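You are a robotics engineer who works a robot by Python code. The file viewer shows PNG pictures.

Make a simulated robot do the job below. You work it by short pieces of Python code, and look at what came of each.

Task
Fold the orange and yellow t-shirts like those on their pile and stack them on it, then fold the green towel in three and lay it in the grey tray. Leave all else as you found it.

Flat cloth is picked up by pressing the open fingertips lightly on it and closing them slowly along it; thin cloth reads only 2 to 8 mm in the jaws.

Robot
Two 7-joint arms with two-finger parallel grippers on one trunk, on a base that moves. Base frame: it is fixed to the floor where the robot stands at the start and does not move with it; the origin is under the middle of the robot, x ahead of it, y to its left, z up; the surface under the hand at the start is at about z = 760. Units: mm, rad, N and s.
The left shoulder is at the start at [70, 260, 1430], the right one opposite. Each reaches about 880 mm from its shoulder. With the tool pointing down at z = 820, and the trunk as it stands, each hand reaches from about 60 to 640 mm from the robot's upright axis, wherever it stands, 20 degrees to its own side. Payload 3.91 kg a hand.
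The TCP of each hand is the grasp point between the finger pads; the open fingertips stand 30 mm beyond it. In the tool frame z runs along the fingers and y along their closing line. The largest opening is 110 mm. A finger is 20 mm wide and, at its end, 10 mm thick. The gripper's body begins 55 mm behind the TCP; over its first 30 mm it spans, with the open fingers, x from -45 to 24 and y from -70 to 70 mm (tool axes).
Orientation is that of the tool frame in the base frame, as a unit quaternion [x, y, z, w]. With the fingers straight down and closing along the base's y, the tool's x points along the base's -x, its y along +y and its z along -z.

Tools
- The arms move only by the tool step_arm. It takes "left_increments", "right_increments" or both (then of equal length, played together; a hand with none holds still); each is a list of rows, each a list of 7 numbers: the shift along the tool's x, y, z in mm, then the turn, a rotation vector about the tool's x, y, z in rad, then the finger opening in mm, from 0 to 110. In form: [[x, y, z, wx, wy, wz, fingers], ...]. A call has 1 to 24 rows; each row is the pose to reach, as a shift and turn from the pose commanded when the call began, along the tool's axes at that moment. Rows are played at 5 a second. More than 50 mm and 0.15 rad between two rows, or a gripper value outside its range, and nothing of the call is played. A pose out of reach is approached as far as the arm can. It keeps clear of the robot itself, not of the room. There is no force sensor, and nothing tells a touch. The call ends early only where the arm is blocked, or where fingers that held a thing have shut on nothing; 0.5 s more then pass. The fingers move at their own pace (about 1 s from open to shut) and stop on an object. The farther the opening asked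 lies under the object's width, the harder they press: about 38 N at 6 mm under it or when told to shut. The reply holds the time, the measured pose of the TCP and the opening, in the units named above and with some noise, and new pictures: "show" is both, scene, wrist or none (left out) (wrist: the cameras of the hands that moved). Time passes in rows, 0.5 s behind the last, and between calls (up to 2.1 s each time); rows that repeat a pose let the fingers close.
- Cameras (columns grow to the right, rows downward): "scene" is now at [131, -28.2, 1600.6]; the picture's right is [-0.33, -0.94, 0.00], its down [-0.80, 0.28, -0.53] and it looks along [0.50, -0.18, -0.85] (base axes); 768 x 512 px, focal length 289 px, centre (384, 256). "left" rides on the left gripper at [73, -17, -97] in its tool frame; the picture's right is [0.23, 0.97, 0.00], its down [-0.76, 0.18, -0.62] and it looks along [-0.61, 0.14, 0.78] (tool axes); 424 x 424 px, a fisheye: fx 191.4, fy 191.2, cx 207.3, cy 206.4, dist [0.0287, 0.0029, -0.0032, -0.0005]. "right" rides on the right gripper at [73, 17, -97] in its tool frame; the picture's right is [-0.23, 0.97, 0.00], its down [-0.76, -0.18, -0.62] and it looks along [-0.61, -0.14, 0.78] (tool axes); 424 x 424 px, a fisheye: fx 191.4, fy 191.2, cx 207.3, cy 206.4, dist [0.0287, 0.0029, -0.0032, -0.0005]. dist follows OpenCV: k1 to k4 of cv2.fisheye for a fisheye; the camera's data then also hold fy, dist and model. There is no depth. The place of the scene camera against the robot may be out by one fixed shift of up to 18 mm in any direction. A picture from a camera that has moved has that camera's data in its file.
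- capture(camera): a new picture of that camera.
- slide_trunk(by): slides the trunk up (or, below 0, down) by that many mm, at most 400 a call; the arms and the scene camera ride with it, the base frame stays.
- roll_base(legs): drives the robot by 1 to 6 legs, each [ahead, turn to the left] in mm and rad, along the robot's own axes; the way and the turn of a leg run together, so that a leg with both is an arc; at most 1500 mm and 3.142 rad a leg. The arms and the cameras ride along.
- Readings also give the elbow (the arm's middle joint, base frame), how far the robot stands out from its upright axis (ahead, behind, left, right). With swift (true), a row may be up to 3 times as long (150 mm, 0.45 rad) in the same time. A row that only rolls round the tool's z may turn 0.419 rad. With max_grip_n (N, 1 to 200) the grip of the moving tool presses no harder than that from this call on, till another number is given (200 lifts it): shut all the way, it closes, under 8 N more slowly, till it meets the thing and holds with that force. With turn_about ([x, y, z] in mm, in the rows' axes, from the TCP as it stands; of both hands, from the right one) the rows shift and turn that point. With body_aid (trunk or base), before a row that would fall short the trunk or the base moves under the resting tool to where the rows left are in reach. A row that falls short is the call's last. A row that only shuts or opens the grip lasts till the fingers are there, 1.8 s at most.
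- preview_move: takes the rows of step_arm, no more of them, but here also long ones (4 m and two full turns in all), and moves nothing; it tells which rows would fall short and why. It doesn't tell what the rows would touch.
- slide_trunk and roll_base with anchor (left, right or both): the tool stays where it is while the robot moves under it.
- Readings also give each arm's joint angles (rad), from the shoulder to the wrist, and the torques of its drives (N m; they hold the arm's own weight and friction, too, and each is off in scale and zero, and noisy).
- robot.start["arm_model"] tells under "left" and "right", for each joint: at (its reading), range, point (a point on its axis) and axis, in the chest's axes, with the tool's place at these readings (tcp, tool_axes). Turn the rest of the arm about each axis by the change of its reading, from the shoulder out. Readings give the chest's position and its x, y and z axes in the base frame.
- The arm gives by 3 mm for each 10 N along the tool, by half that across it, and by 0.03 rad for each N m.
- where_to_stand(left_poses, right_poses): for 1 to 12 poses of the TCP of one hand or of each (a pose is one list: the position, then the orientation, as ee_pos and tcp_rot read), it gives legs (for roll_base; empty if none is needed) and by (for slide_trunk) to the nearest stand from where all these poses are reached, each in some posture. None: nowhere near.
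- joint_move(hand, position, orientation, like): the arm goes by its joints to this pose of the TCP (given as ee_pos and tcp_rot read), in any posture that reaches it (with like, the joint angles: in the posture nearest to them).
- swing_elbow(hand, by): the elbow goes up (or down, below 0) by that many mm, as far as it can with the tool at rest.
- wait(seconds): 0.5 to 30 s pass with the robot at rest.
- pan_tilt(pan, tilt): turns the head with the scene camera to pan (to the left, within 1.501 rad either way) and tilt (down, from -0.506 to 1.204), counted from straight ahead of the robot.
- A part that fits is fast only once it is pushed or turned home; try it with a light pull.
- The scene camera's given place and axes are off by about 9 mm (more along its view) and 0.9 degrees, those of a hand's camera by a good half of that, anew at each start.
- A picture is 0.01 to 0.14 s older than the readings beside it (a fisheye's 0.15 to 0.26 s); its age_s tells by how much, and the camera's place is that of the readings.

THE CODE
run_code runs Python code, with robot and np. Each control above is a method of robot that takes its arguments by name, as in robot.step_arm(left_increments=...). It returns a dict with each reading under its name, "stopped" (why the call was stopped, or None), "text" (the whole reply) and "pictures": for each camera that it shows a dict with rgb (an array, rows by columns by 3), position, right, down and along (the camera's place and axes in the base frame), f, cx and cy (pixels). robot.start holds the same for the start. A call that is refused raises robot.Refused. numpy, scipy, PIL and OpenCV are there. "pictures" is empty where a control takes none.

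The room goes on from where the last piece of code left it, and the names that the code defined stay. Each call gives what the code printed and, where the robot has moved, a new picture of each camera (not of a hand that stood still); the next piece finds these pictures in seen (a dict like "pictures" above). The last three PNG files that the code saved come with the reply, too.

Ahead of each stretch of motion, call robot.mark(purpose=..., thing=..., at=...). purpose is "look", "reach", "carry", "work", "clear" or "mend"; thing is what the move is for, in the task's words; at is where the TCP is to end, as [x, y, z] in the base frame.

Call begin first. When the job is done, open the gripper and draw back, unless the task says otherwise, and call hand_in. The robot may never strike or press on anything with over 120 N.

Request:
begin()

```text
The code runs in /workdir/runs/start0.
clock: 0.0
left_ee_pos: [590.7, 238.2, 976.3]
left_tcp_rot: [-0.001, 1.0, -0.001, 0.002]
left_finger_gap: 110.0
left_joint angles: [0.531, -0.058, 0.124, 1.295, -0.429, -1.838, 0.34]
left_joint torques: [18.21, -0.36, -1.15, 8.0, -0.07, 0.04, -0.03]
left_elbow: [288.0, 242.0, 1119.1]
right_ee_pos: [493.6, -191.1, 900.0]
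right_tcp_rot: [0.001, 1.0, 0.0, -0.001]
right_finger_gap: 110.0
right_joint angles: [0.234, -0.037, -0.159, 1.501, 0.007, -1.738, 0.157]
right_joint torques: [14.33, -1.67, 0.28, 7.09, 0.02, 0.16, 0.06]
right_elbow: [187.0, -241.0, 1069.0]
trunk travel left (down, up): [-940.0, 0.0]
robot x, y, heading: [-0.2, -1.8, -0.003]
stands out: [640.0, 280.0, 320.0, 320.0]
chest position: [0.2, -0.0, 1429.9]
chest axes: [[1.0, 0.0, -0.0002], [0.0, 1.0, 0.0], [0.0002, 0.0, 1.0]]
head pan, tilt: [-0.335, 1.007]
at 0 s; pictures: scene, right, left
```

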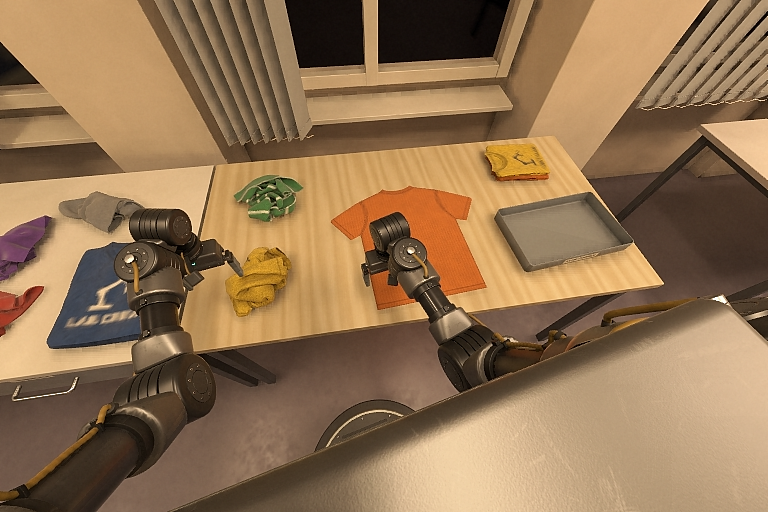

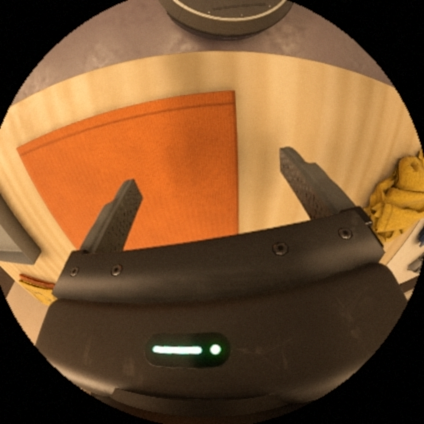

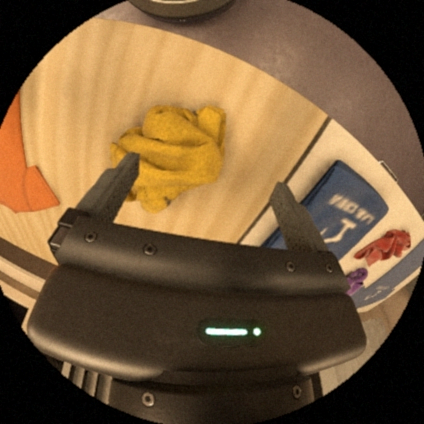

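```python
import numpy as np, cv2, json
from PIL import Image
print(robot.start.keys())
for k,v in robot.start.items():
    if k not in ('pictures','text'): print(k, v)
P=robot.start['pictures']
for k,v in P.items():
    print(k,{a:b for a,b in v.items() if a!='rgb'})
s=P['scene']['rgb']
def crop(img,x0,y0,x1,y1,sc,name):
    c=cv2.resize(img[y0:y1,x0:x1],None,fx=sc,fy=sc,interpolation=cv2.INTER_CUBIC)
    Image.fromarray(c).save(name)
crop(s,460,120,660,290,5,'a.png')
crop(s,200,150,500,330,4,'b.png')
```

```text
dict_keys(['stopped', 'text', 'clock', 'left_ee_pos', 'left_tcp_rot', 'left_finger_gap', 'left_joint angles', 'left_joint torques', 'left_elbow', 'right_ee_pos', 'right_tcp_rot', 'right_finger_gap', 'right_joint angles', 'right_joint torques', 'right_elbow', 'trunk travel left (down, up)', 'robot x, y, heading', 'stands out', 'chest position', 'chest axes', 'head pan, tilt', 'pictures', 'arm_model'])
stopped None
clock 0.0
left_ee_pos [590.7, 238.2, 976.3]
left_tcp_rot [-0.001, 1.0, -0.001, 0.002]
left_finger_gap 110.0
left_joint angles [0.531, -0.058, 0.124, 1.295, -0.429, -1.838, 0.34]
left_joint torques [18.21, -0.36, -1.15, 8.0, -0.07, 0.04, -0.03]
left_elbow [288.0, 242.0, 1119.1]
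right_ee_pos [493.6, -191.1, 900.0]
right_tcp_rot [0.001, 1.0, 0.0, -0.001]
right_finger_gap 110.0
right_joint angles [0.234, -0.037, -0.159, 1.501, 0.007, -1.738, 0.157]
right_joint torques [14.33, -1.67, 0.28, 7.09, 0.02, 0.16, 0.06]
right_elbow [187.0, -241.0, 1069.0]
trunk travel left (down, up) [-940.0, 0.0]
robot x, y, heading [-0.2, -1.8, -0.003]
stands out [640.0, 280.0, 320.0, 320.0]
chest position [0.2, -0.0, 1429.9]
chest axes [[1.0, 0.0, -0.0002], [0.0, 1.0, 0.0], [0.0002, 0.0, 1.0]]
head pan, tilt [-0.335, 1.007]
arm_model {'left': {'at': [0.53023, -0.0576, 0.12357, 1.29486, -0.43005, -1.83731, 0.34051], 'range': [[-1.15192, 2.96706], [-0.40143, 2.56563], [-2.56563, 2.56563], [0.03491, 2.51327], [-1.46608, 1.46608], [-2.00713, 2.00713], [-3.00197, 3.00197]], 'point': [[69.8, 187.8, 0.1], [69.8, 260.1, 0.1], [127.1, 253.6, -97.7], [287.5, 242.2, -310.4], [519.2, 263.3, -284.0], [589.7, 238.5, -263.3], [589.9, 238.4, -318.3]], 'axis': [[0.0, -1.0, 0.0], [0.8626, 0.0, 0.5059], [-0.505, 0.0575, 0.8612], [0.0775, -0.9907, 0.1116], [-0.2517, 0.0888, 0.9637], [-0.3317, -0.9434, 0.0003], [-0.0034, 0.0015, 1.0]], 'slides': [False, False, False, False, False, False, False], 'tcp': [590.3, 238.2, -453.3], 'tool_axes': [[-1.0, -0.0025, -0.0034], [-0.0025, 1.0, -0.0016], [0.0034, -0.0015, -1.0]]}, 'right': {'at': [0.23335, -0.03735, -0.15917, 1.50116, 0.0075, -1.73835, 0.15778], 'range': [[-1.15192, 2.96706], [-0.40143, 2.56563], [-2.56563, 2.56563], [0.03491, 2.51327], [-1.46608, 1.46608], [-2.00713, 2.00713], [-3.00197, 3.00197]], 'point': [[69.8, -187.8, 0.1], [69.8, -260.2, 0.1], [96.0, -255.9, -110.3], [187.0, -241.1, -360.5], [417.9, -203.0, -352.6], [493.4, -191.2, -339.7], [493.4, -191.1, -394.7]], 'axis': [[0.0, -1.0, 0.0], [-0.9728, 0.0, -0.2315], [0.2313, 0.0373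, -0.9722], [0.1627, -0.9867, 0.0008], [0.164, 0.0262, -0.9861], [0.1555, -0.9878, -0.0004], [-0.0009, 0.0003, -1.0]], 'slides': [False, False, False, False, False, False, False], 'tcp': [493.3, -191.1, -529.7], 'tool_axes': [[-1.0, 0.0016, 0.0009], [0.0016, 1.0, 0.0003], [-0.0009, 0.0003, -1.0]]}}
scene {'position': array([ 131. ,  -28.2, 1600.6]), 'right': array([-3.296e-01, -9.441e-01,  1.000e-04]), 'down': array([-0.7984,  0.2787, -0.5337]), 'along': array([ 0.5038, -0.176 , -0.8457]), 'f': 289.4, 'cx': 384.0, 'cy': 256.0, 'age_s': 0.04}
right {'position': array([ 421. , -174.3,  997.8]), 'right': array([ 0.2286,  0.9736, -0.0013]), 'down': array([ 0.7633, -0.1784,  0.6209]), 'along': array([ 0.6043, -0.1429, -0.7839]), 'f': 191.4, 'cx': 207.3, 'cy': 206.4, 'fy': 191.2, 'dist': array([ 0.0287,  0.0029, -0.0032, -0.0005]), 'model': 'fisheye', 'age_s': 0.196}
left {'position': array([ 517.3,  221.1, 1073.4]), 'right': array([-0.2298,  0.9733, -0.0027]), 'down': array([0.7603, 0.1813, 0.6237]), 'along': array([ 0.6074,  0.1413, -0.7817]), 'f': 191.4, 'cx': 207.3, 'cy': 206.4, 'fy': 191.2, 'dist': array([ 0.0287,  0.0029, -0.0032, -0.0005]), 'model': 'fisheye', 'age_s': 0.166}
at 0 s; pictures: a.png, b.png
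```

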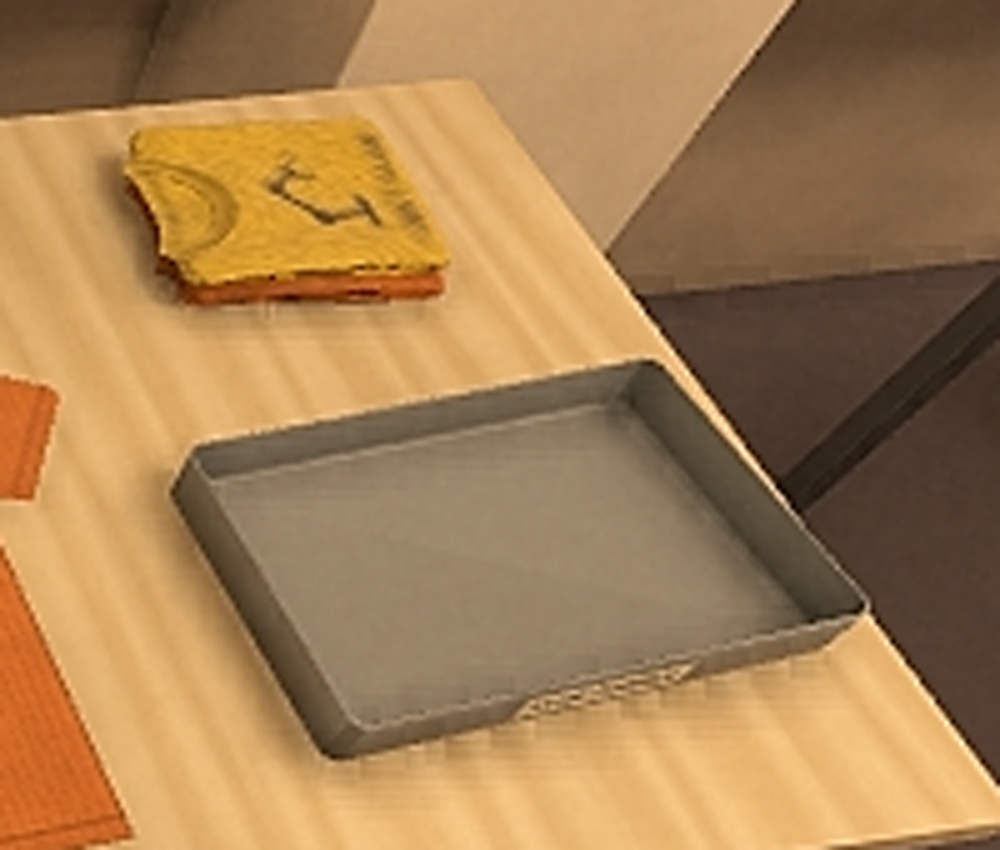

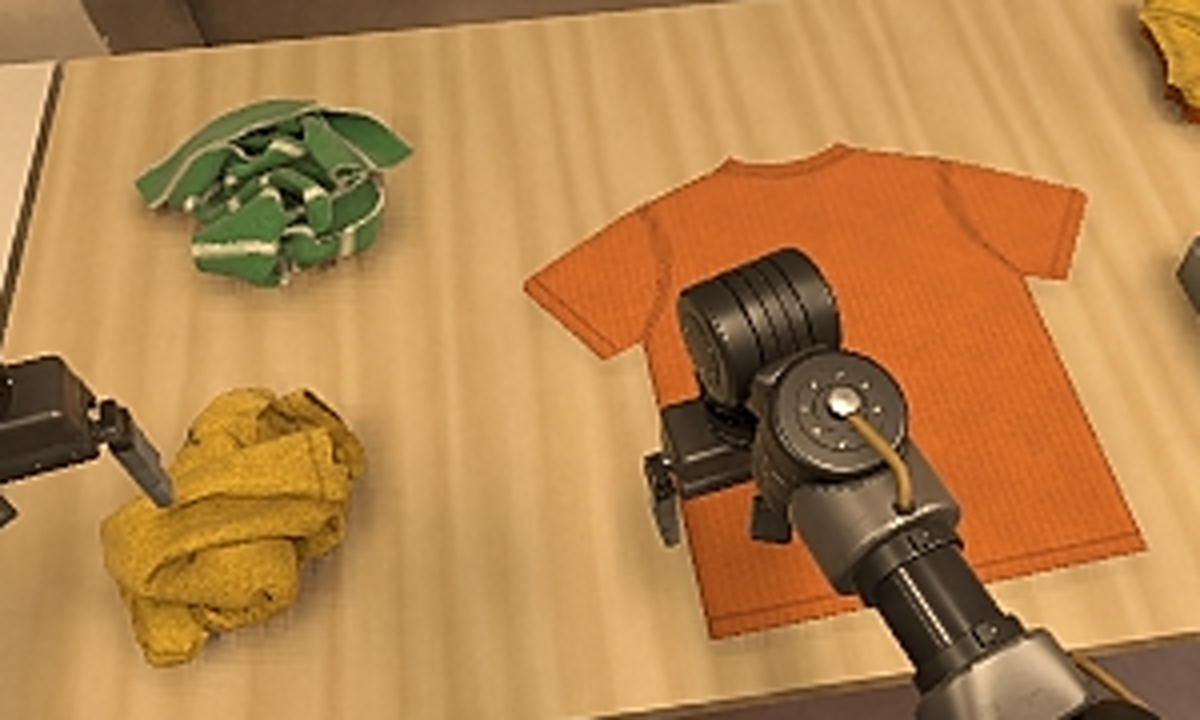

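```python
from scipy.spatial.transform import Rotation as R
def proj(cam,X):
    X=np.asarray(X,float)
    d=X-cam['position']
    x=d@cam['right'];y=d@cam['down'];z=d@cam['along']
    if cam.get('model')=='fisheye':
        r=np.hypot(x,y)+1e-9;th=np.arctan2(r,z);k=cam['dist']
        td=th*(1+k[0]*th**2+k[1]*th**4+k[2]*th**6+k[3]*th**8)
        u=cam['cx']+cam['f']*td*x/r;v=cam['cy']+cam['fy']*td*y/r
        u=np.where(th>1.3,-1e4,u)
    else:
        u=cam['cx']+cam['f']*x/z;v=cam['cy']+cam['f']*y/z
        u=np.where(z<=0,-1e4,u)
    return np.stack([u,v],-1)
def ray(cam,u,v):
    if cam.get('model')=='fisheye':
        a=(u-cam['cx'])/cam['f'];b=(v-cam['cy'])/cam['fy'];td=np.hypot(a,b)+1e-12;k=cam['dist'];th=td
        for i in range(20): th=td/(1+k[0]*th**2+k[1]*th**4+k[2]*th**6+k[3]*th**8)
        d=np.sin(th)*(a/td*cam['right']+b/td*cam['down'])+np.cos(th)*cam['along']
    else:
        d=(u-cam['cx'])/cam['f']*cam['right']+(v-cam['cy'])/cam['f']*cam['down']+cam['along']
    return d/np.linalg.norm(d)
def hit(cam,u,v,z=760):
    d=ray(cam,u,v);t=(z-cam['position'][2])/d[2];return cam['position']+t*d
def tri(obs):
    A=np.zeros((3,3));b=np.zeros(3)
    for cam,u,v in obs:
        d=ray(cam,u,v);M=np.eye(3)-np.outer(d,d);A+=M;b+=M@cam['position']
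    X=np.linalg.solve(A,b)
    return X,[np.linalg.norm(np.cross(X-c['position'],ray(c,u,v))).round(1) for c,u,v in obs]
def ortho(cam,x0,x1,y0,y1,sc=1.0,z=760,name=None,grid=50,pts=None):
    # picture up = +x, picture left = +y
    H=int((x1-x0)*sc);W=int((y1-y0)*sc)
    xs=x1-(np.arange(H)+.5)/sc;ys=y1-(np.arange(W)+.5)/sc
    X=np.stack(np.broadcast_arrays(xs[:,None],ys[None,:],z),-1).astype(float)
    uv=proj(cam,X).astype(np.float32)
    im=cv2.remap(cam['rgb'],uv[...,0],uv[...,1],cv2.INTER_CUBIC)
    if grid:
        o=im.copy()
        for x in range(int(np.ceil(x0/grid)*grid),int(x1)+1,grid):
            r=int((x1-x)*sc);cv2.line(o,(0,r),(W,r),(255,255,255),1)
        for y in range(int(np.ceil(y0/grid)*grid),int(y1)+1,grid):
            c=int((y1-y)*sc);cv2.line(o,(c,0),(c,H),(255,255,255),1)
        im=cv2.addWeighted(o,.25,im,.75,0)
        for x in range(int(np.ceil(x0/grid)*grid),int(x1)+1,grid):
            r=int((x1-x)*sc);cv2.putText(im,str(x),(2,r-2),0,.4,(0,255,255),1)
        for y in range(int(np.ceil(y0/grid)*grid),int(y1)+1,grid):
            c=int((y1-y)*sc);cv2.putText(im,str(y),(c+2,12),0,.35,(0,255,255),1)
    if pts is not None:
        for p in pts: cv2.circle(im,(int((y1-p[1])*sc),int((x1-p[0])*sc)),4,(255,0,255),1)
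    if name: Image.fromarray(im).save(name)
    return im
ortho(P['scene'],250,1150,-1150,500,0.9,name='a.png');
ortho(P['right'],300,800,-600,200,1.3,name='b.png');
ortho(P['left'],300,950,-200,600,1.3,name='c.png');
```

```text
at 0 s; pictures: a.png, b.png, c.png
```

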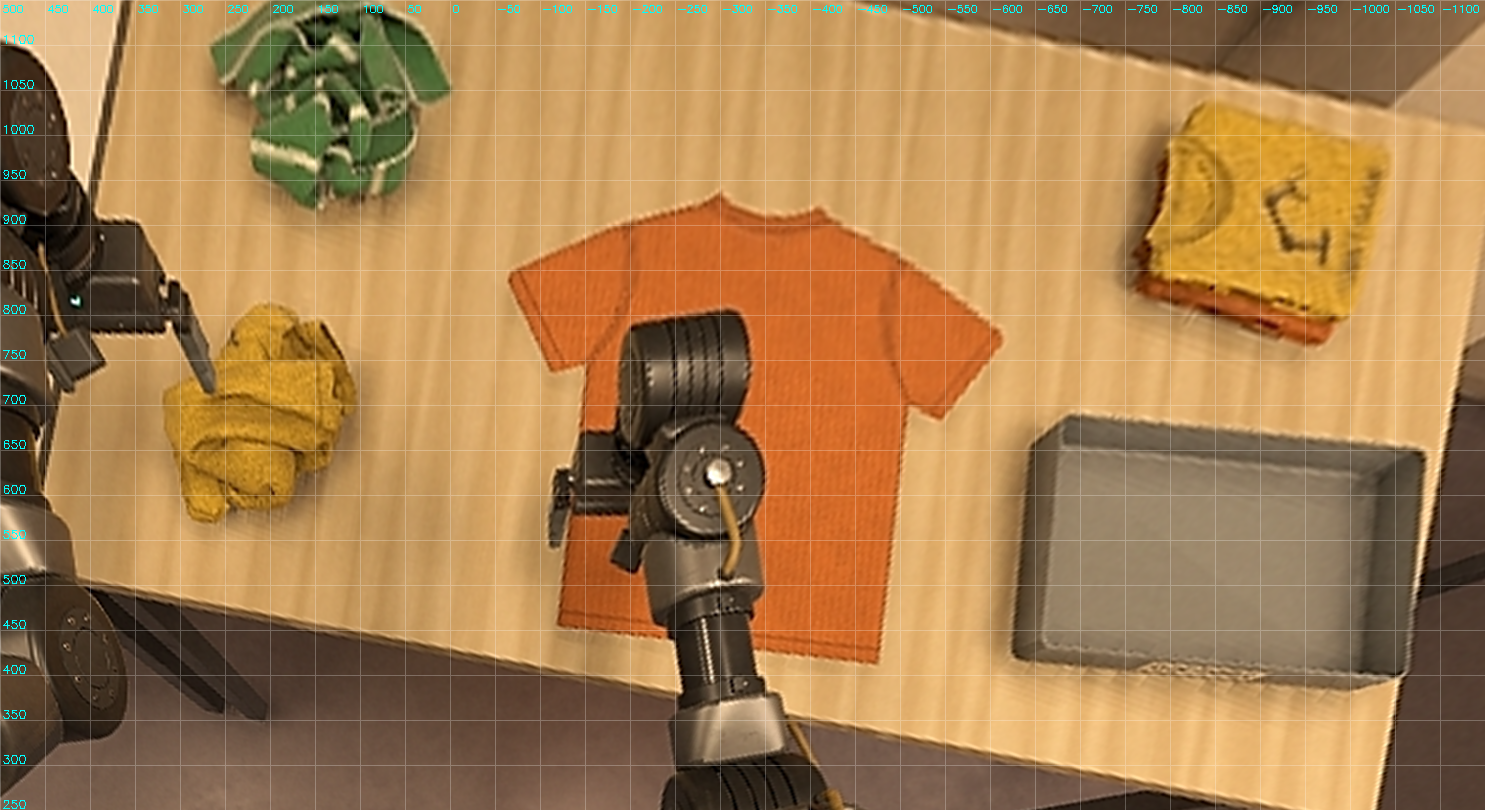

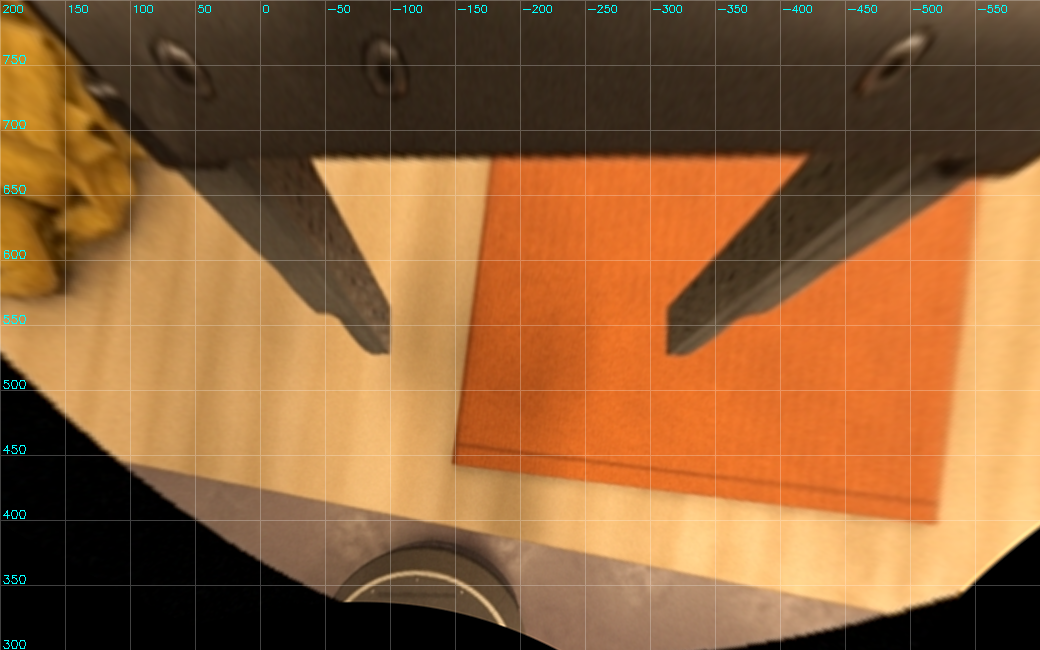

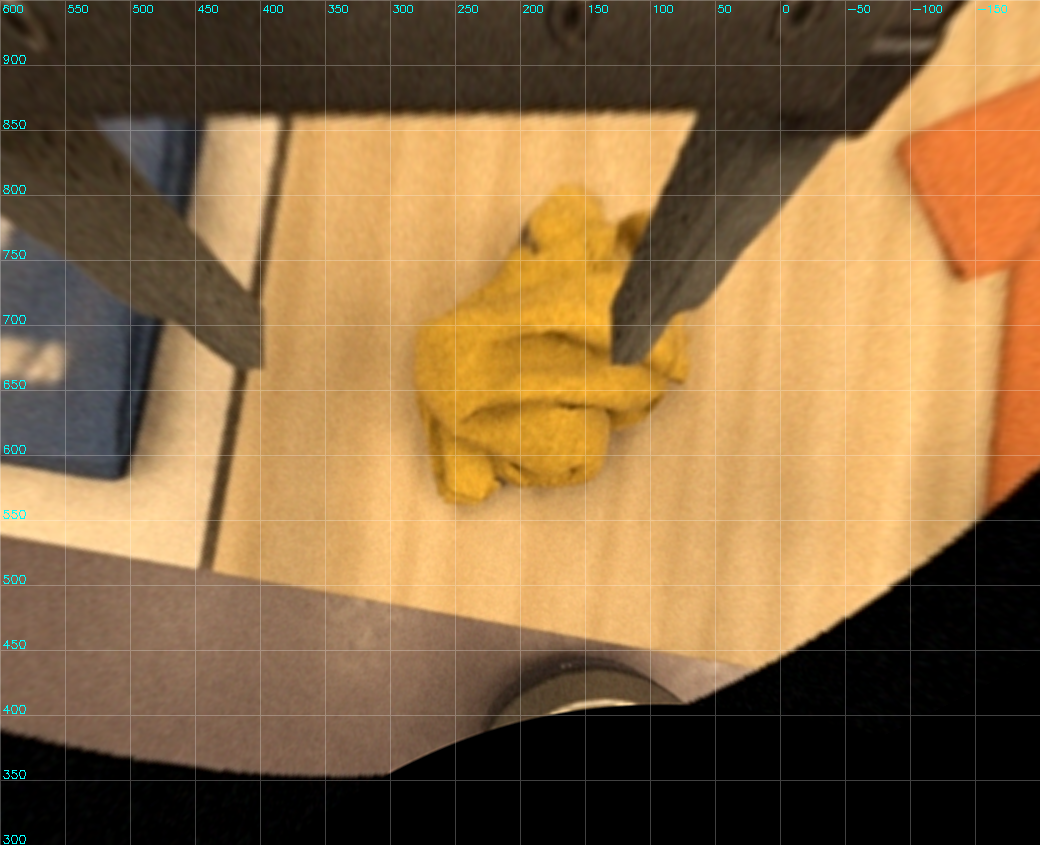

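```python
c=P['scene']
for n,(u,v,z) in dict(tabFR=(664,284,760),tabBR=(554,136,760),tabBL=(215,166,760),tabFL=(178,355,760),t2a=(700,126,760),t2b=(768,188,760),t2c=(768,119,760),legfoot=(538,337,0),t2foot=(615,222,0),wall=(590,180,0),wall2=(690,171,0),legL=(270,381,0),legL2=(250,385,0),base=(378,401,250)).items():
    print(n,hit(c,u,v,z).round())
for z in (780,800,820):
    pts=np.array([hit(c,u,v,z) for u,v in [(486.4,145.6),(534,143.4),(549.8,172.6),(496,176.5)]])
    print(z,pts[:,:2].round().tolist(),[np.linalg.norm(pts[i]-pts[(i+1)%4]).round() for i in range(4)])
# averaged picture
ims=[robot.capture(camera='scene') for i in range(1)]
print(ims[0].keys())
crop(s,0,150,260,410,4,'a.png')
crop(s,500,60,768,360,4,'b.png')
```

```text
tabFR [  232. -1024.   760.]
tabBR [  994. -1167.   760.]
tabBL [1299.  329.  760.]
tabFL [511. 455. 760.]
t2a [  828. -1876.   760.]
t2b [  428. -1772.   760.]
t2c [  761. -2241.   760.]
legfoot [ 300. -994.    0.]
t2foot [  815. -1996.     0.]
wall [ 1217. -2118.     0.]
wall2 [ 1037. -2947.     0.]
legL [560. 442.   0.]
legL2 [575. 541.   0.]
base [265. -49. 250.]
780 [[1015.0, -816.0], [959.0, -1023.0], [777.0, -974.0], [830.0, -754.0]] [np.float64(215.0), np.float64(188.0), np.float64(226.0), np.float64(195.0)]
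800 [[994.0, -797.0], [939.0, -999.0], [762.0, -951.0], [813.0, -736.0]] [np.float64(210.0), np.float64(183.0), np.float64(221.0), np.float64(190.0)]
820 [[972.0, -778.0], [918.0, -975.0], [746.0, -928.0], [796.0, -718.0]] [np.float64(205.0), np.float64(179.0), np.float64(215.0), np.float64(186.0)]
dict_keys(['stopped', 'text', 'taken', 'pictures'])
at 0 s; pictures: a.png, b.png
```

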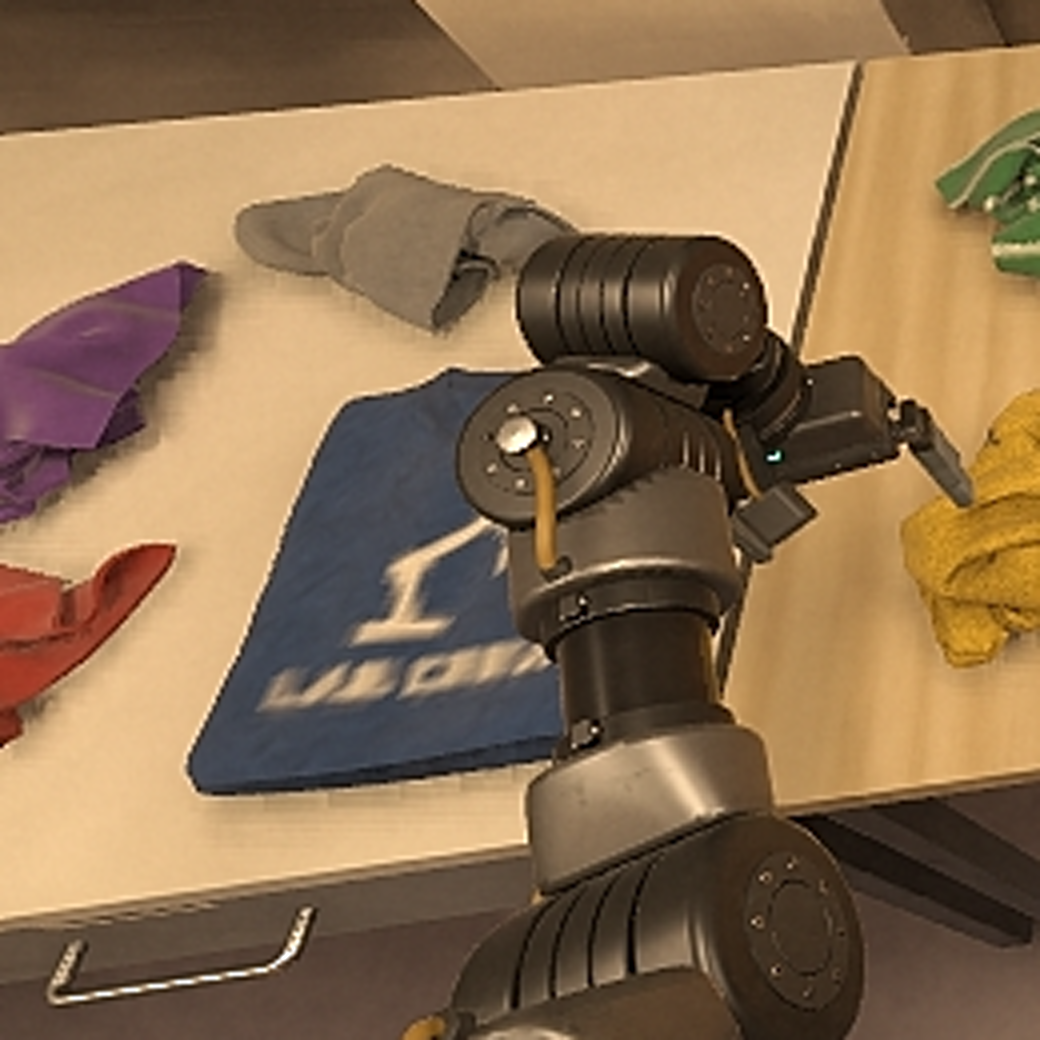

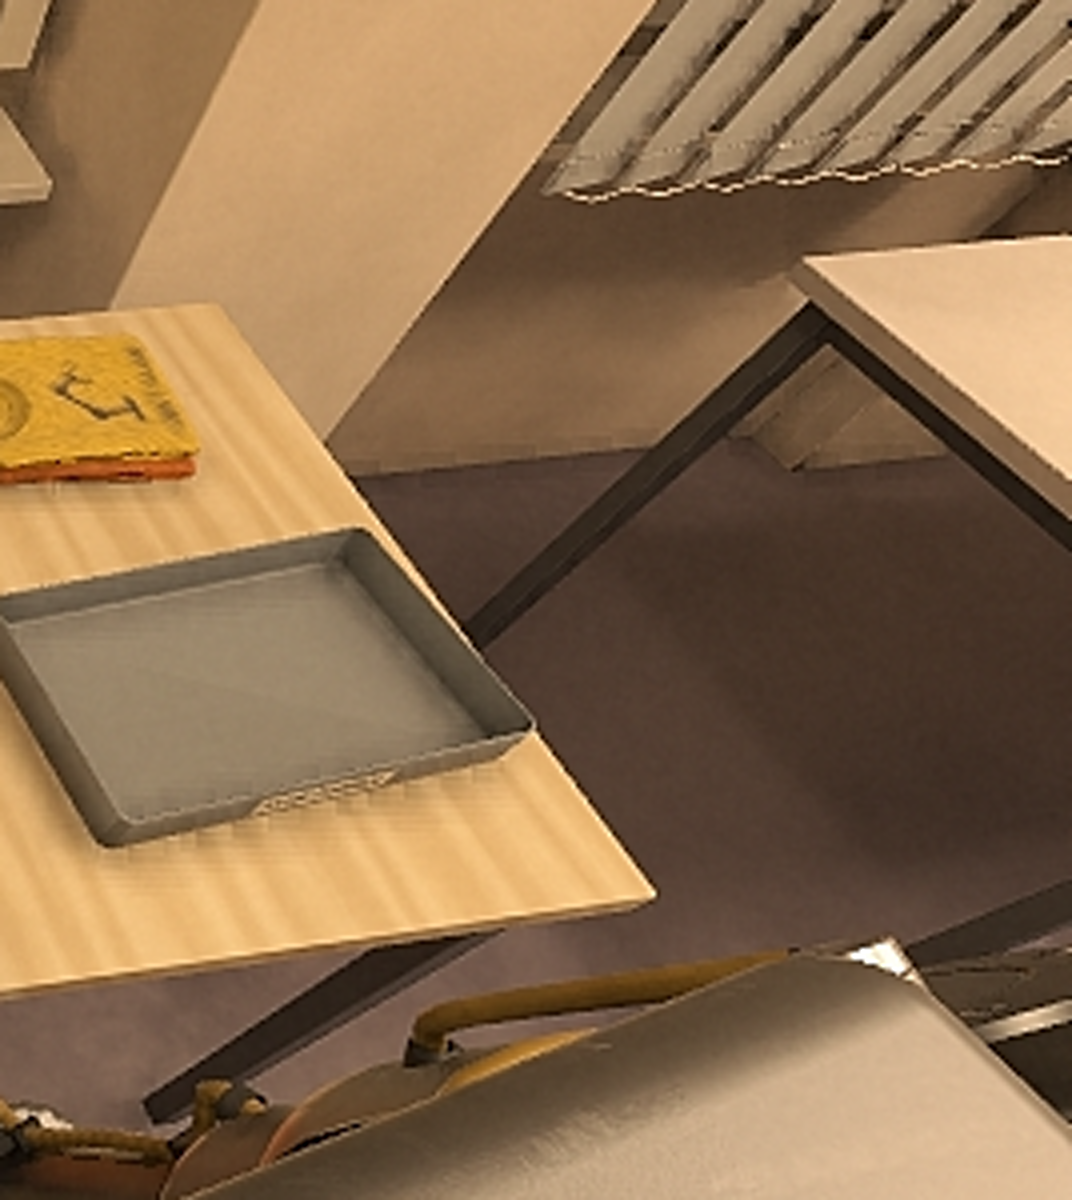

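```python
def cap(camn,n=6):
    L=[robot.capture(camera=camn)['pictures'][camn] for i in range(n)]
    c=dict(L[-1]);c['rgb']=np.mean([l['rgb'] for l in L],0).round().astype(np.uint8)
    for k in ('position','right','down','along'): c[k]=np.mean([l[k] for l in L],0)
    c['name']=camn
    return c
def zoom(img,x0,y0,x1,y1,sc,name=None,step=10,pts=None,gamma=1):
    x0=max(0,int(x0));y0=max(0,int(y0));x1=int(x1);y1=int(y1)
    c=cv2.resize(img[y0:y1,x0:x1],None,fx=sc,fy=sc,interpolation=cv2.INTER_CUBIC)
    if gamma!=1: c=(255*(c/255.)**gamma).astype(np.uint8)
    for x in range(-(-x0//step)*step,x1,step):
        X=int((x-x0+.5)*sc);cv2.line(c,(X,0),(X,6),(0,255,255),1);cv2.putText(c,str(x),(X-10,17),0,.35,(0,255,255),1)
    for y in range(-(-y0//step)*step,y1,step):
        Y=int((y-y0+.5)*sc);cv2.line(c,(0,Y),(6,Y),(0,255,255),1);cv2.putText(c,str(y),(8,Y+4),0,.35,(0,255,255),1)
    if pts is not None:
        for p in pts: cv2.circle(c,(int((p[0]-x0+.5)*sc),int((p[1]-y0+.5)*sc)),3,(255,0,255),1)
    if name: Image.fromarray(c).save(name)
    return c
def tiles(items,name,r=14,sc=9,cols=5):
    T=[]
    for img,u,v in items:
        pad=cv2.copyMakeBorder(img,40,40,40,40,cv2.BORDER_CONSTANT)
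        M=np.array([[1/sc,0,u+40-r],[0,1/sc,v+40-r]],float)
        t=cv2.warpAffine(pad,M,(2*r*sc,2*r*sc),flags=cv2.INTER_CUBIC|cv2.WARP_INVERSE_MAP)
        cv2.drawMarker(t,(r*sc,r*sc),(0,255,255),cv2.MARKER_CROSS,14,1)
        cv2.putText(t,'%.1f %.1f'%(u,v),(3,12),0,.4,(0,255,255),1);t[-1]=0;t[:,-1]=0
        T.append(t)
    while len(T)%cols: T.append(T[0]*0)
    Image.fromarray(np.vstack([np.hstack(T[i:i+cols]) for i in range(0,len(T),cols)])).save(name)
S0=cap('scene');L0=cap('left');R0=cap('right')
print(S0['position'],S0['along'],L0['position'],R0['position'])
s=S0['rgb'];l=L0['rgb'];r=R0['rgb']
tiles([(s,377.3,309.2),(s,486,286.8),(s,330.6,221.3),(s,350.7,239.3),(s,471.3,198),(s,466.4,219.5),(s,382,189),(s,409.5,185.5),(s,241.5,276),(s,367,286),
(r,234.5,90.5),(r,17,148),(r,280,147),(r,135,179),(l,59,203),(l,36,165),(l,139,153),(l,277,182),(l,330,118),(s,214,166)],'a.png')
zoom(r,0,60,424,300,3,'b.png',20);zoom(l,0,60,424,300,3,'c.png',20);
```

```text
[ 131.   -28.2 1600.6] [ 0.5038 -0.176  -0.8457] [ 517.3  221.1 1073.4] [ 421.  -174.3  997.8]
at 0 s; pictures: a.png, b.png, c.png
```

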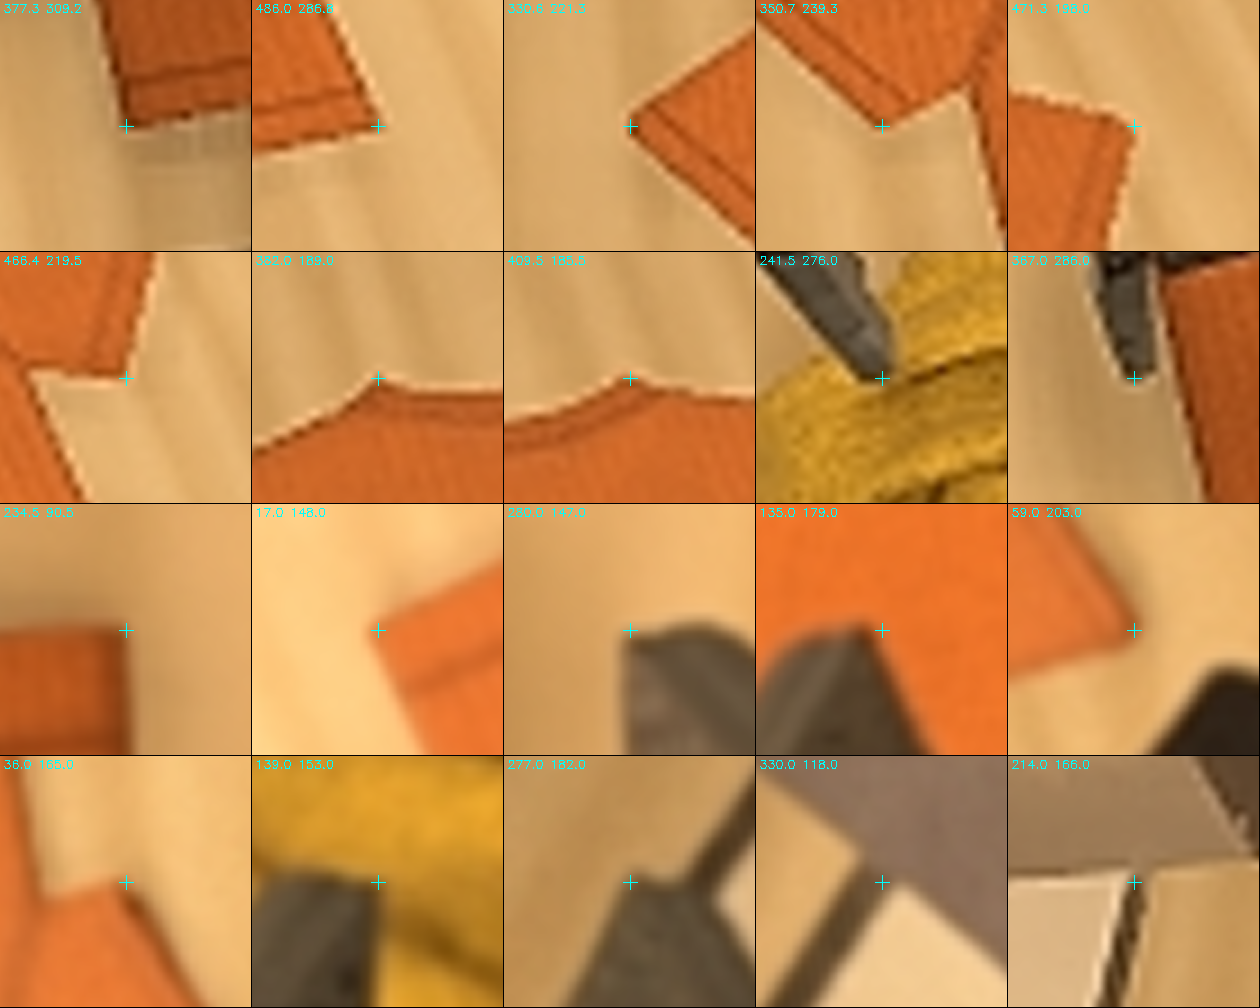

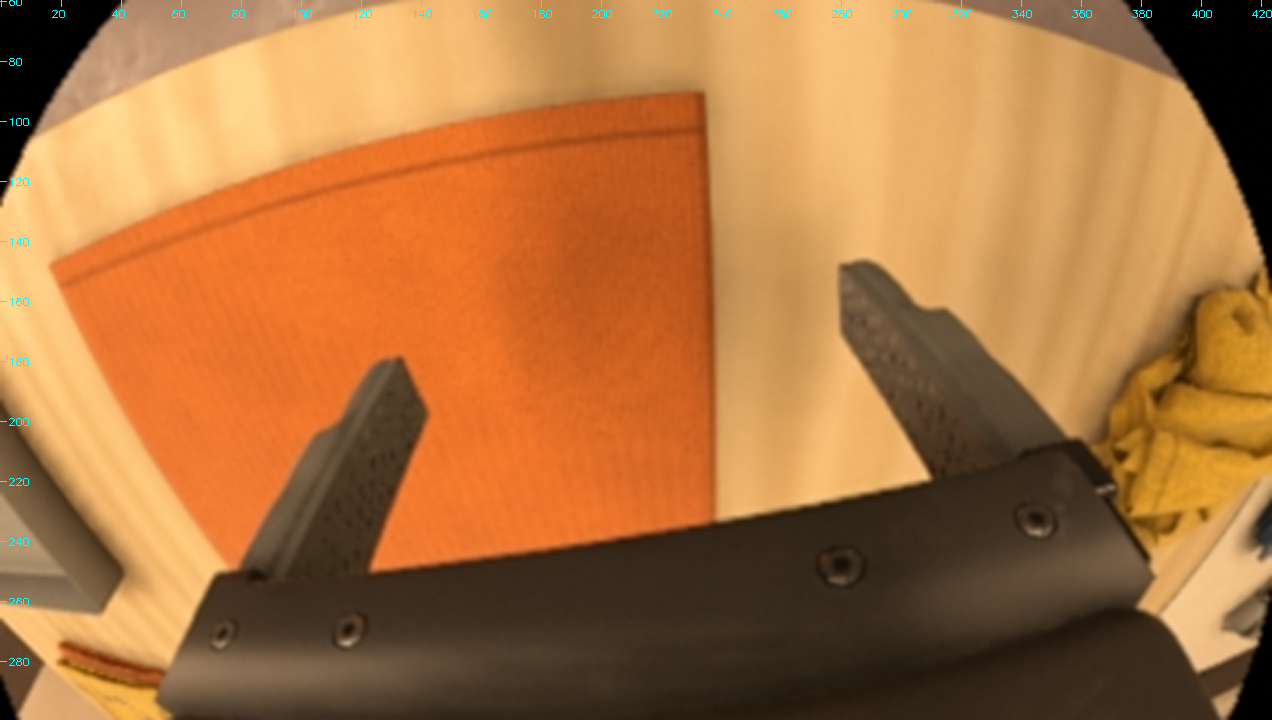

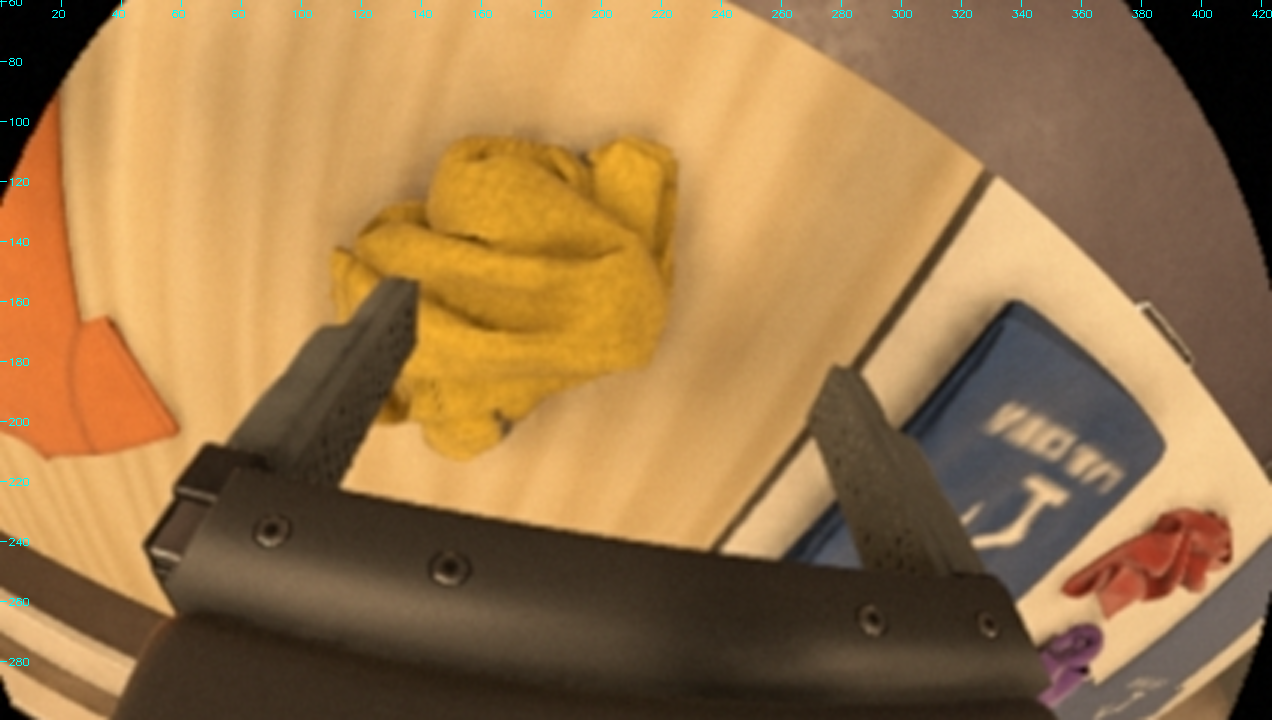

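```python
from scipy.optimize import least_squares
CAL={k:np.zeros(6) for k in ('scene','left','right')}
def corr(cam,p=None):
    if p is None: p=CAL[cam['name']]
    A=np.stack([cam['right'],cam['down'],cam['along']],1)
    U,_,Vt=np.linalg.svd(A);A=U@Vt
    c=dict(cam);c['position']=cam['position']+A@p[:3]
    A2=A@R.from_rotvec(p[3:]).as_matrix()
    c['right'],c['down'],c['along']=A2.T
    return c
st=robot.start
def tool(st,h): return np.array(st[h+'_ee_pos']),R.from_quat(st[h+'_tcp_rot'])
pl,rl=tool(st,'left');pr,rr=tool(st,'right')
KN=[] # known 3d point obs: cam, X, u, v, sigma
for X,uv in [((10,55,30),(279.2,147.5)),((-10,55,30),(279.5,169.5)),((10,-55,30),(133,178.3)),((-10,-55,30),(142,196.7))]: KN.append((R0,pr+rr.apply(X),uv,1.))
for X,uv in [((10,-55,30),(139.2,153.2)),((-10,-55,30),(138.5,173.5)),((10,55,30),(277.3,181)),((-10,55,30),(268.8,199.5))]: KN.append((L0,pl+rl.apply(X),uv,1.))
KN.append((S0,pl+rl.apply((0,-60,30)),(241,274.5),1.2));KN.append((S0,pr+rr.apply((0,60,30)),(367.3,284.5),1.2))
for c,X,uv,sg in KN: print(c['name'],proj(c,X).round(1),uv)
PT={'hemL':[(S0,377.3,309.4),(R0,234.8,90.3)],'hemR':[(S0,486,286.8),(R0,16,148)],'cLt':[(S0,330.4,221.2),(L0,59.3,203.3)],
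'cLb':[(S0,350.9,239.5),(L0,35,164.7)],'apL':[(S0,360.2,235.2),(L0,26.7,167.3)],'nL':[(S0,382,189),(L0,16.3,212.5)]}
def edge_pts(cam,us,v0s,half=6):
    g=cam['rgb'].astype(float)[...,0];out=[]
    for u,v0 in zip(us,v0s):
        v0=int(round(v0));col=g[v0-half:v0+half+1,u-1:u+2].mean(1);d=np.abs(np.diff(col));i=d.argmax()
        lo=max(i-2,0);w=d[lo:i+3]**2;out.append((cam,u,v0-half+.5+(w*np.arange(lo,lo+len(w))).sum()/w.sum()))
    return out
EF=edge_pts(S0,[220,300,360,410,500,560,620,650],[350,338,329,322,308,299,290,286])+edge_pts(R0,[30,80,130,200,260,320,380],[96,73,59,52,52,62,82],8)+edge_pts(L0,[130,180,230,280,310],[24,32,51,80,102],8)
print([(e[0]['name'],e[1],round(e[2],1)) for e in EF])
tiles([(e[0]['rgb'],e[1],e[2]) for e in EF],'a.png',r=12,sc=8)
```

```text
right [277.2 154.6] (279.2, 147.5)
right [278.  177.4] (279.5, 169.5)
right [138.8 183.1] (133, 178.3)
right [148.3 202.2] (142, 196.7)
left [137.9 155.4] (139.2, 153.2)
left [137.  178.1] (138.5, 173.5)
left [276.3 184.1] (277.3, 181)
left [266.8 203.1] (268.8, 199.5)
scene [250.1 271.2] (241, 274.5)
scene [376.1 281.3] (367.3, 284.5)
[('scene', 220, np.float64(347.5)), ('scene', 300, np.float64(336.0)), ('scene', 360, np.float64(327.5)), ('scene', 410, np.float64(320.3)), ('scene', 500, np.float64(307.7)), ('scene', 560, np.float64(298.6)), ('scene', 620, np.float64(289.6)), ('scene', 650, np.float64(285.7)), ('right', 30, np.float64(95.1)), ('right', 80, np.float64(74.0)), ('right', 130, np.float64(60.4)), ('right', 200, np.float64(51.3)), ('right', 260, np.float64(52.4)), ('right', 320, np.float64(62.0)), ('right', 380, np.float64(81.2)), ('left', 130, np.float64(22.5)), ('left', 180, np.float64(34.9)), ('left', 230, np.float64(54.4)), ('left', 280, np.float64(81.4)), ('left', 310, np.float64(101.2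))]
at 0 s; pictures: a.png
```

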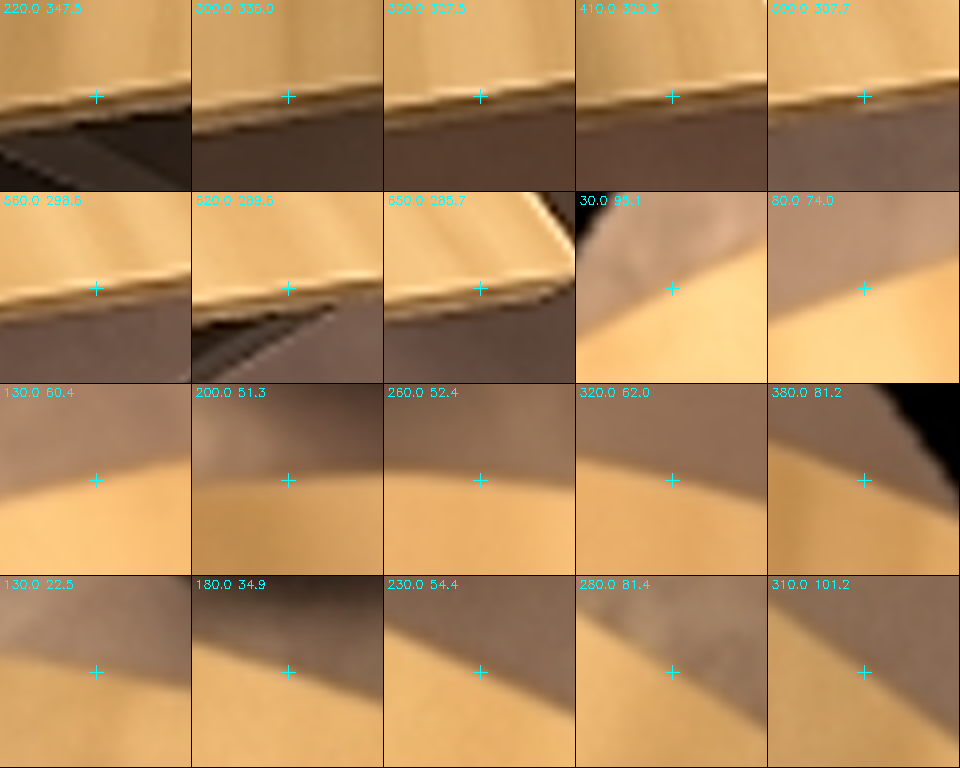

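```python
names=list(PT)
def unpack(x):
    return {'scene':x[0:6],'left':x[6:12],'right':x[12:18]},x[18],x[19],x[20],x[21:23],x[23:].reshape(-1,2)
def res(x):
    cal,zt,ang,d,fo,pts=unpack(x);r=[]
    r+=list(cal['scene']/np.array([12,12,14,.012,.012,.012]))
    for k in ('left','right'): r+=list(cal[k]/np.array([3.5,3.5,5,.008,.008,.008]))
    r.append((zt-760)/8);r+=list(fo/1.5)
    for c,X,uv,sg in KN:
        X=X+np.array([0,0,fo[0]])
        r+=list((proj(corr(c,cal[c['name']]),X)-uv)/sg)
    for n,p in zip(names,pts):
        for c,u,v in PT[n]: r+=list((proj(corr(c,cal[c['name']]),[p[0],p[1],zt+3])-[u,v])/.7)
    for c,u,v in EF:
        X=hit(corr(c,cal[c['name']]),u,v,zt);r.append((X[0]*np.cos(ang)+X[1]*np.sin(ang)-d)/(3 if c['name']=='scene' else 2))
    return np.array(r)
x0=np.r_[np.zeros(18),760,-.17,410,0,0,np.concatenate([hit(*PT[n][1])[:2] for n in names])]
sol=least_squares(res,x0,x_scale=np.r_[[1,1,1,.002,.002,.002]*3,1,.002,1,1,1,np.ones(2*len(names))])
cal,zt,ang,d,fo,pts=unpack(sol.x)
cov=np.linalg.inv(sol.jac.T@sol.jac)
print(sol.cost,{k:v.round(4) for k,v in cal.items()},zt,np.sqrt(cov[18,18]),ang,d,fo);print(dict(zip(names,pts.round(1).tolist())));print(res(sol.x).round(1))
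CAL.update(cal);ZT=zt
Sc=corr(S0)
for n,uv in dict(hemL=(377.3,309.4),hemR=(486,286.8),cLt=(330.4,221.2),cLb=(350.9,239.5),apL=(360.2,235.2),nL=(382,189),nR=(409.7,185.3),cRt=(471.5,197.7),cRb=(466.2,219.4),apR=(455.5,218.5),shL=(361,202.3),shR=(435,189.3),FR=(664,284),BR=(554,136),BL=(215.7,165)).items(): print(n,hit(Sc,*uv,ZT+2).round(1))
ortho(Sc,200,1300,-1200,500,0.8,z=ZT,name='a.png');
```

```text
12.899010488940093 {'scene': array([ 1.50768e+01, -7.25430e+00, -5.02350e+00,  1.50000e-03,
        1.28000e-02, -1.20000e-03]), 'left': array([ 4.2130e-01,  1.9357e+00, -4.0300e-02, -5.1000e-03, -1.0100e-02,
        1.7000e-03]), 'right': array([ 9.2630e-01,  2.9868e+00,  8.5360e+00, -4.3000e-03,  6.8000e-03,
       -2.0000e-04])} 760.2026214049694 3.3172586723027315 -0.19025659334686051 424.87485820864924 [-7.90157021e-02 -8.96488800e-19]
{'hemL': [451.7, -147.6], 'hemR': [408.6, -505.8], 'cLt': [841.0, -95.5], 'cLb': [734.5, -144.8], 'apL': [744.8, -181.0], 'nL': [935.2, -330.3]}
[ 1.3 -0.6 -0.4  0.1  1.1 -0.1  0.1  0.6 -0.  -0.6 -1.3  0.2  0.3  0.9
  1.7 -0.5  0.8 -0.   0.  -0.1 -0.  -0.6 -0.9 -0.1  1.5 -0.3 -1.2  0.8
  0.8  0.2 -1.1  0.   1.4  0.3 -0.4 -0.6  0.3 -0.4 -0.1 -0.2 -0.3  0.4
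  0.5  0.1  0.2  0.1  0.5  0.2  0.2  0.3 -0.   0.3 -0.1  0.5  0.2  0.5
  0.1 -0.1 -0.7  0.1 -0.5 -0.6  0.4 -1.1  0.6  0.   0.  -0.2 -0.2 -0.5
 -0.1  0.3 -0.2 -0.1 -0.   0.1  0.1  0.1  0.1  0.2  0.5  0.  -0.1 -0.1
 -0.5]
hemL [ 453.4 -147.2  762.2]
hemR [ 410.1 -506.7  762.2]
cLt [841.9 -94.8 762.2]
cLb [ 736.1 -143.8  762.2]
apL [ 743.5 -180.9  762.2]
nL [ 936.9 -332.6  762.2]
nR [ 919.9 -447.1  762.2]
cRt [ 775.8 -654.3  762.2]
cRb [ 683.4 -580.9  762.2]
apR [ 700.6 -544.5  762.2]
shL [ 895.4 -230.8  762.2]
shR [ 865.5 -535.9  762.2]
FR [  224.3 -1069.7   762.2]
BR [ 1001.5 -1220.9   762.2]
BL [1302.1  293.6  762.2]
at 0 s; pictures: a.png
```

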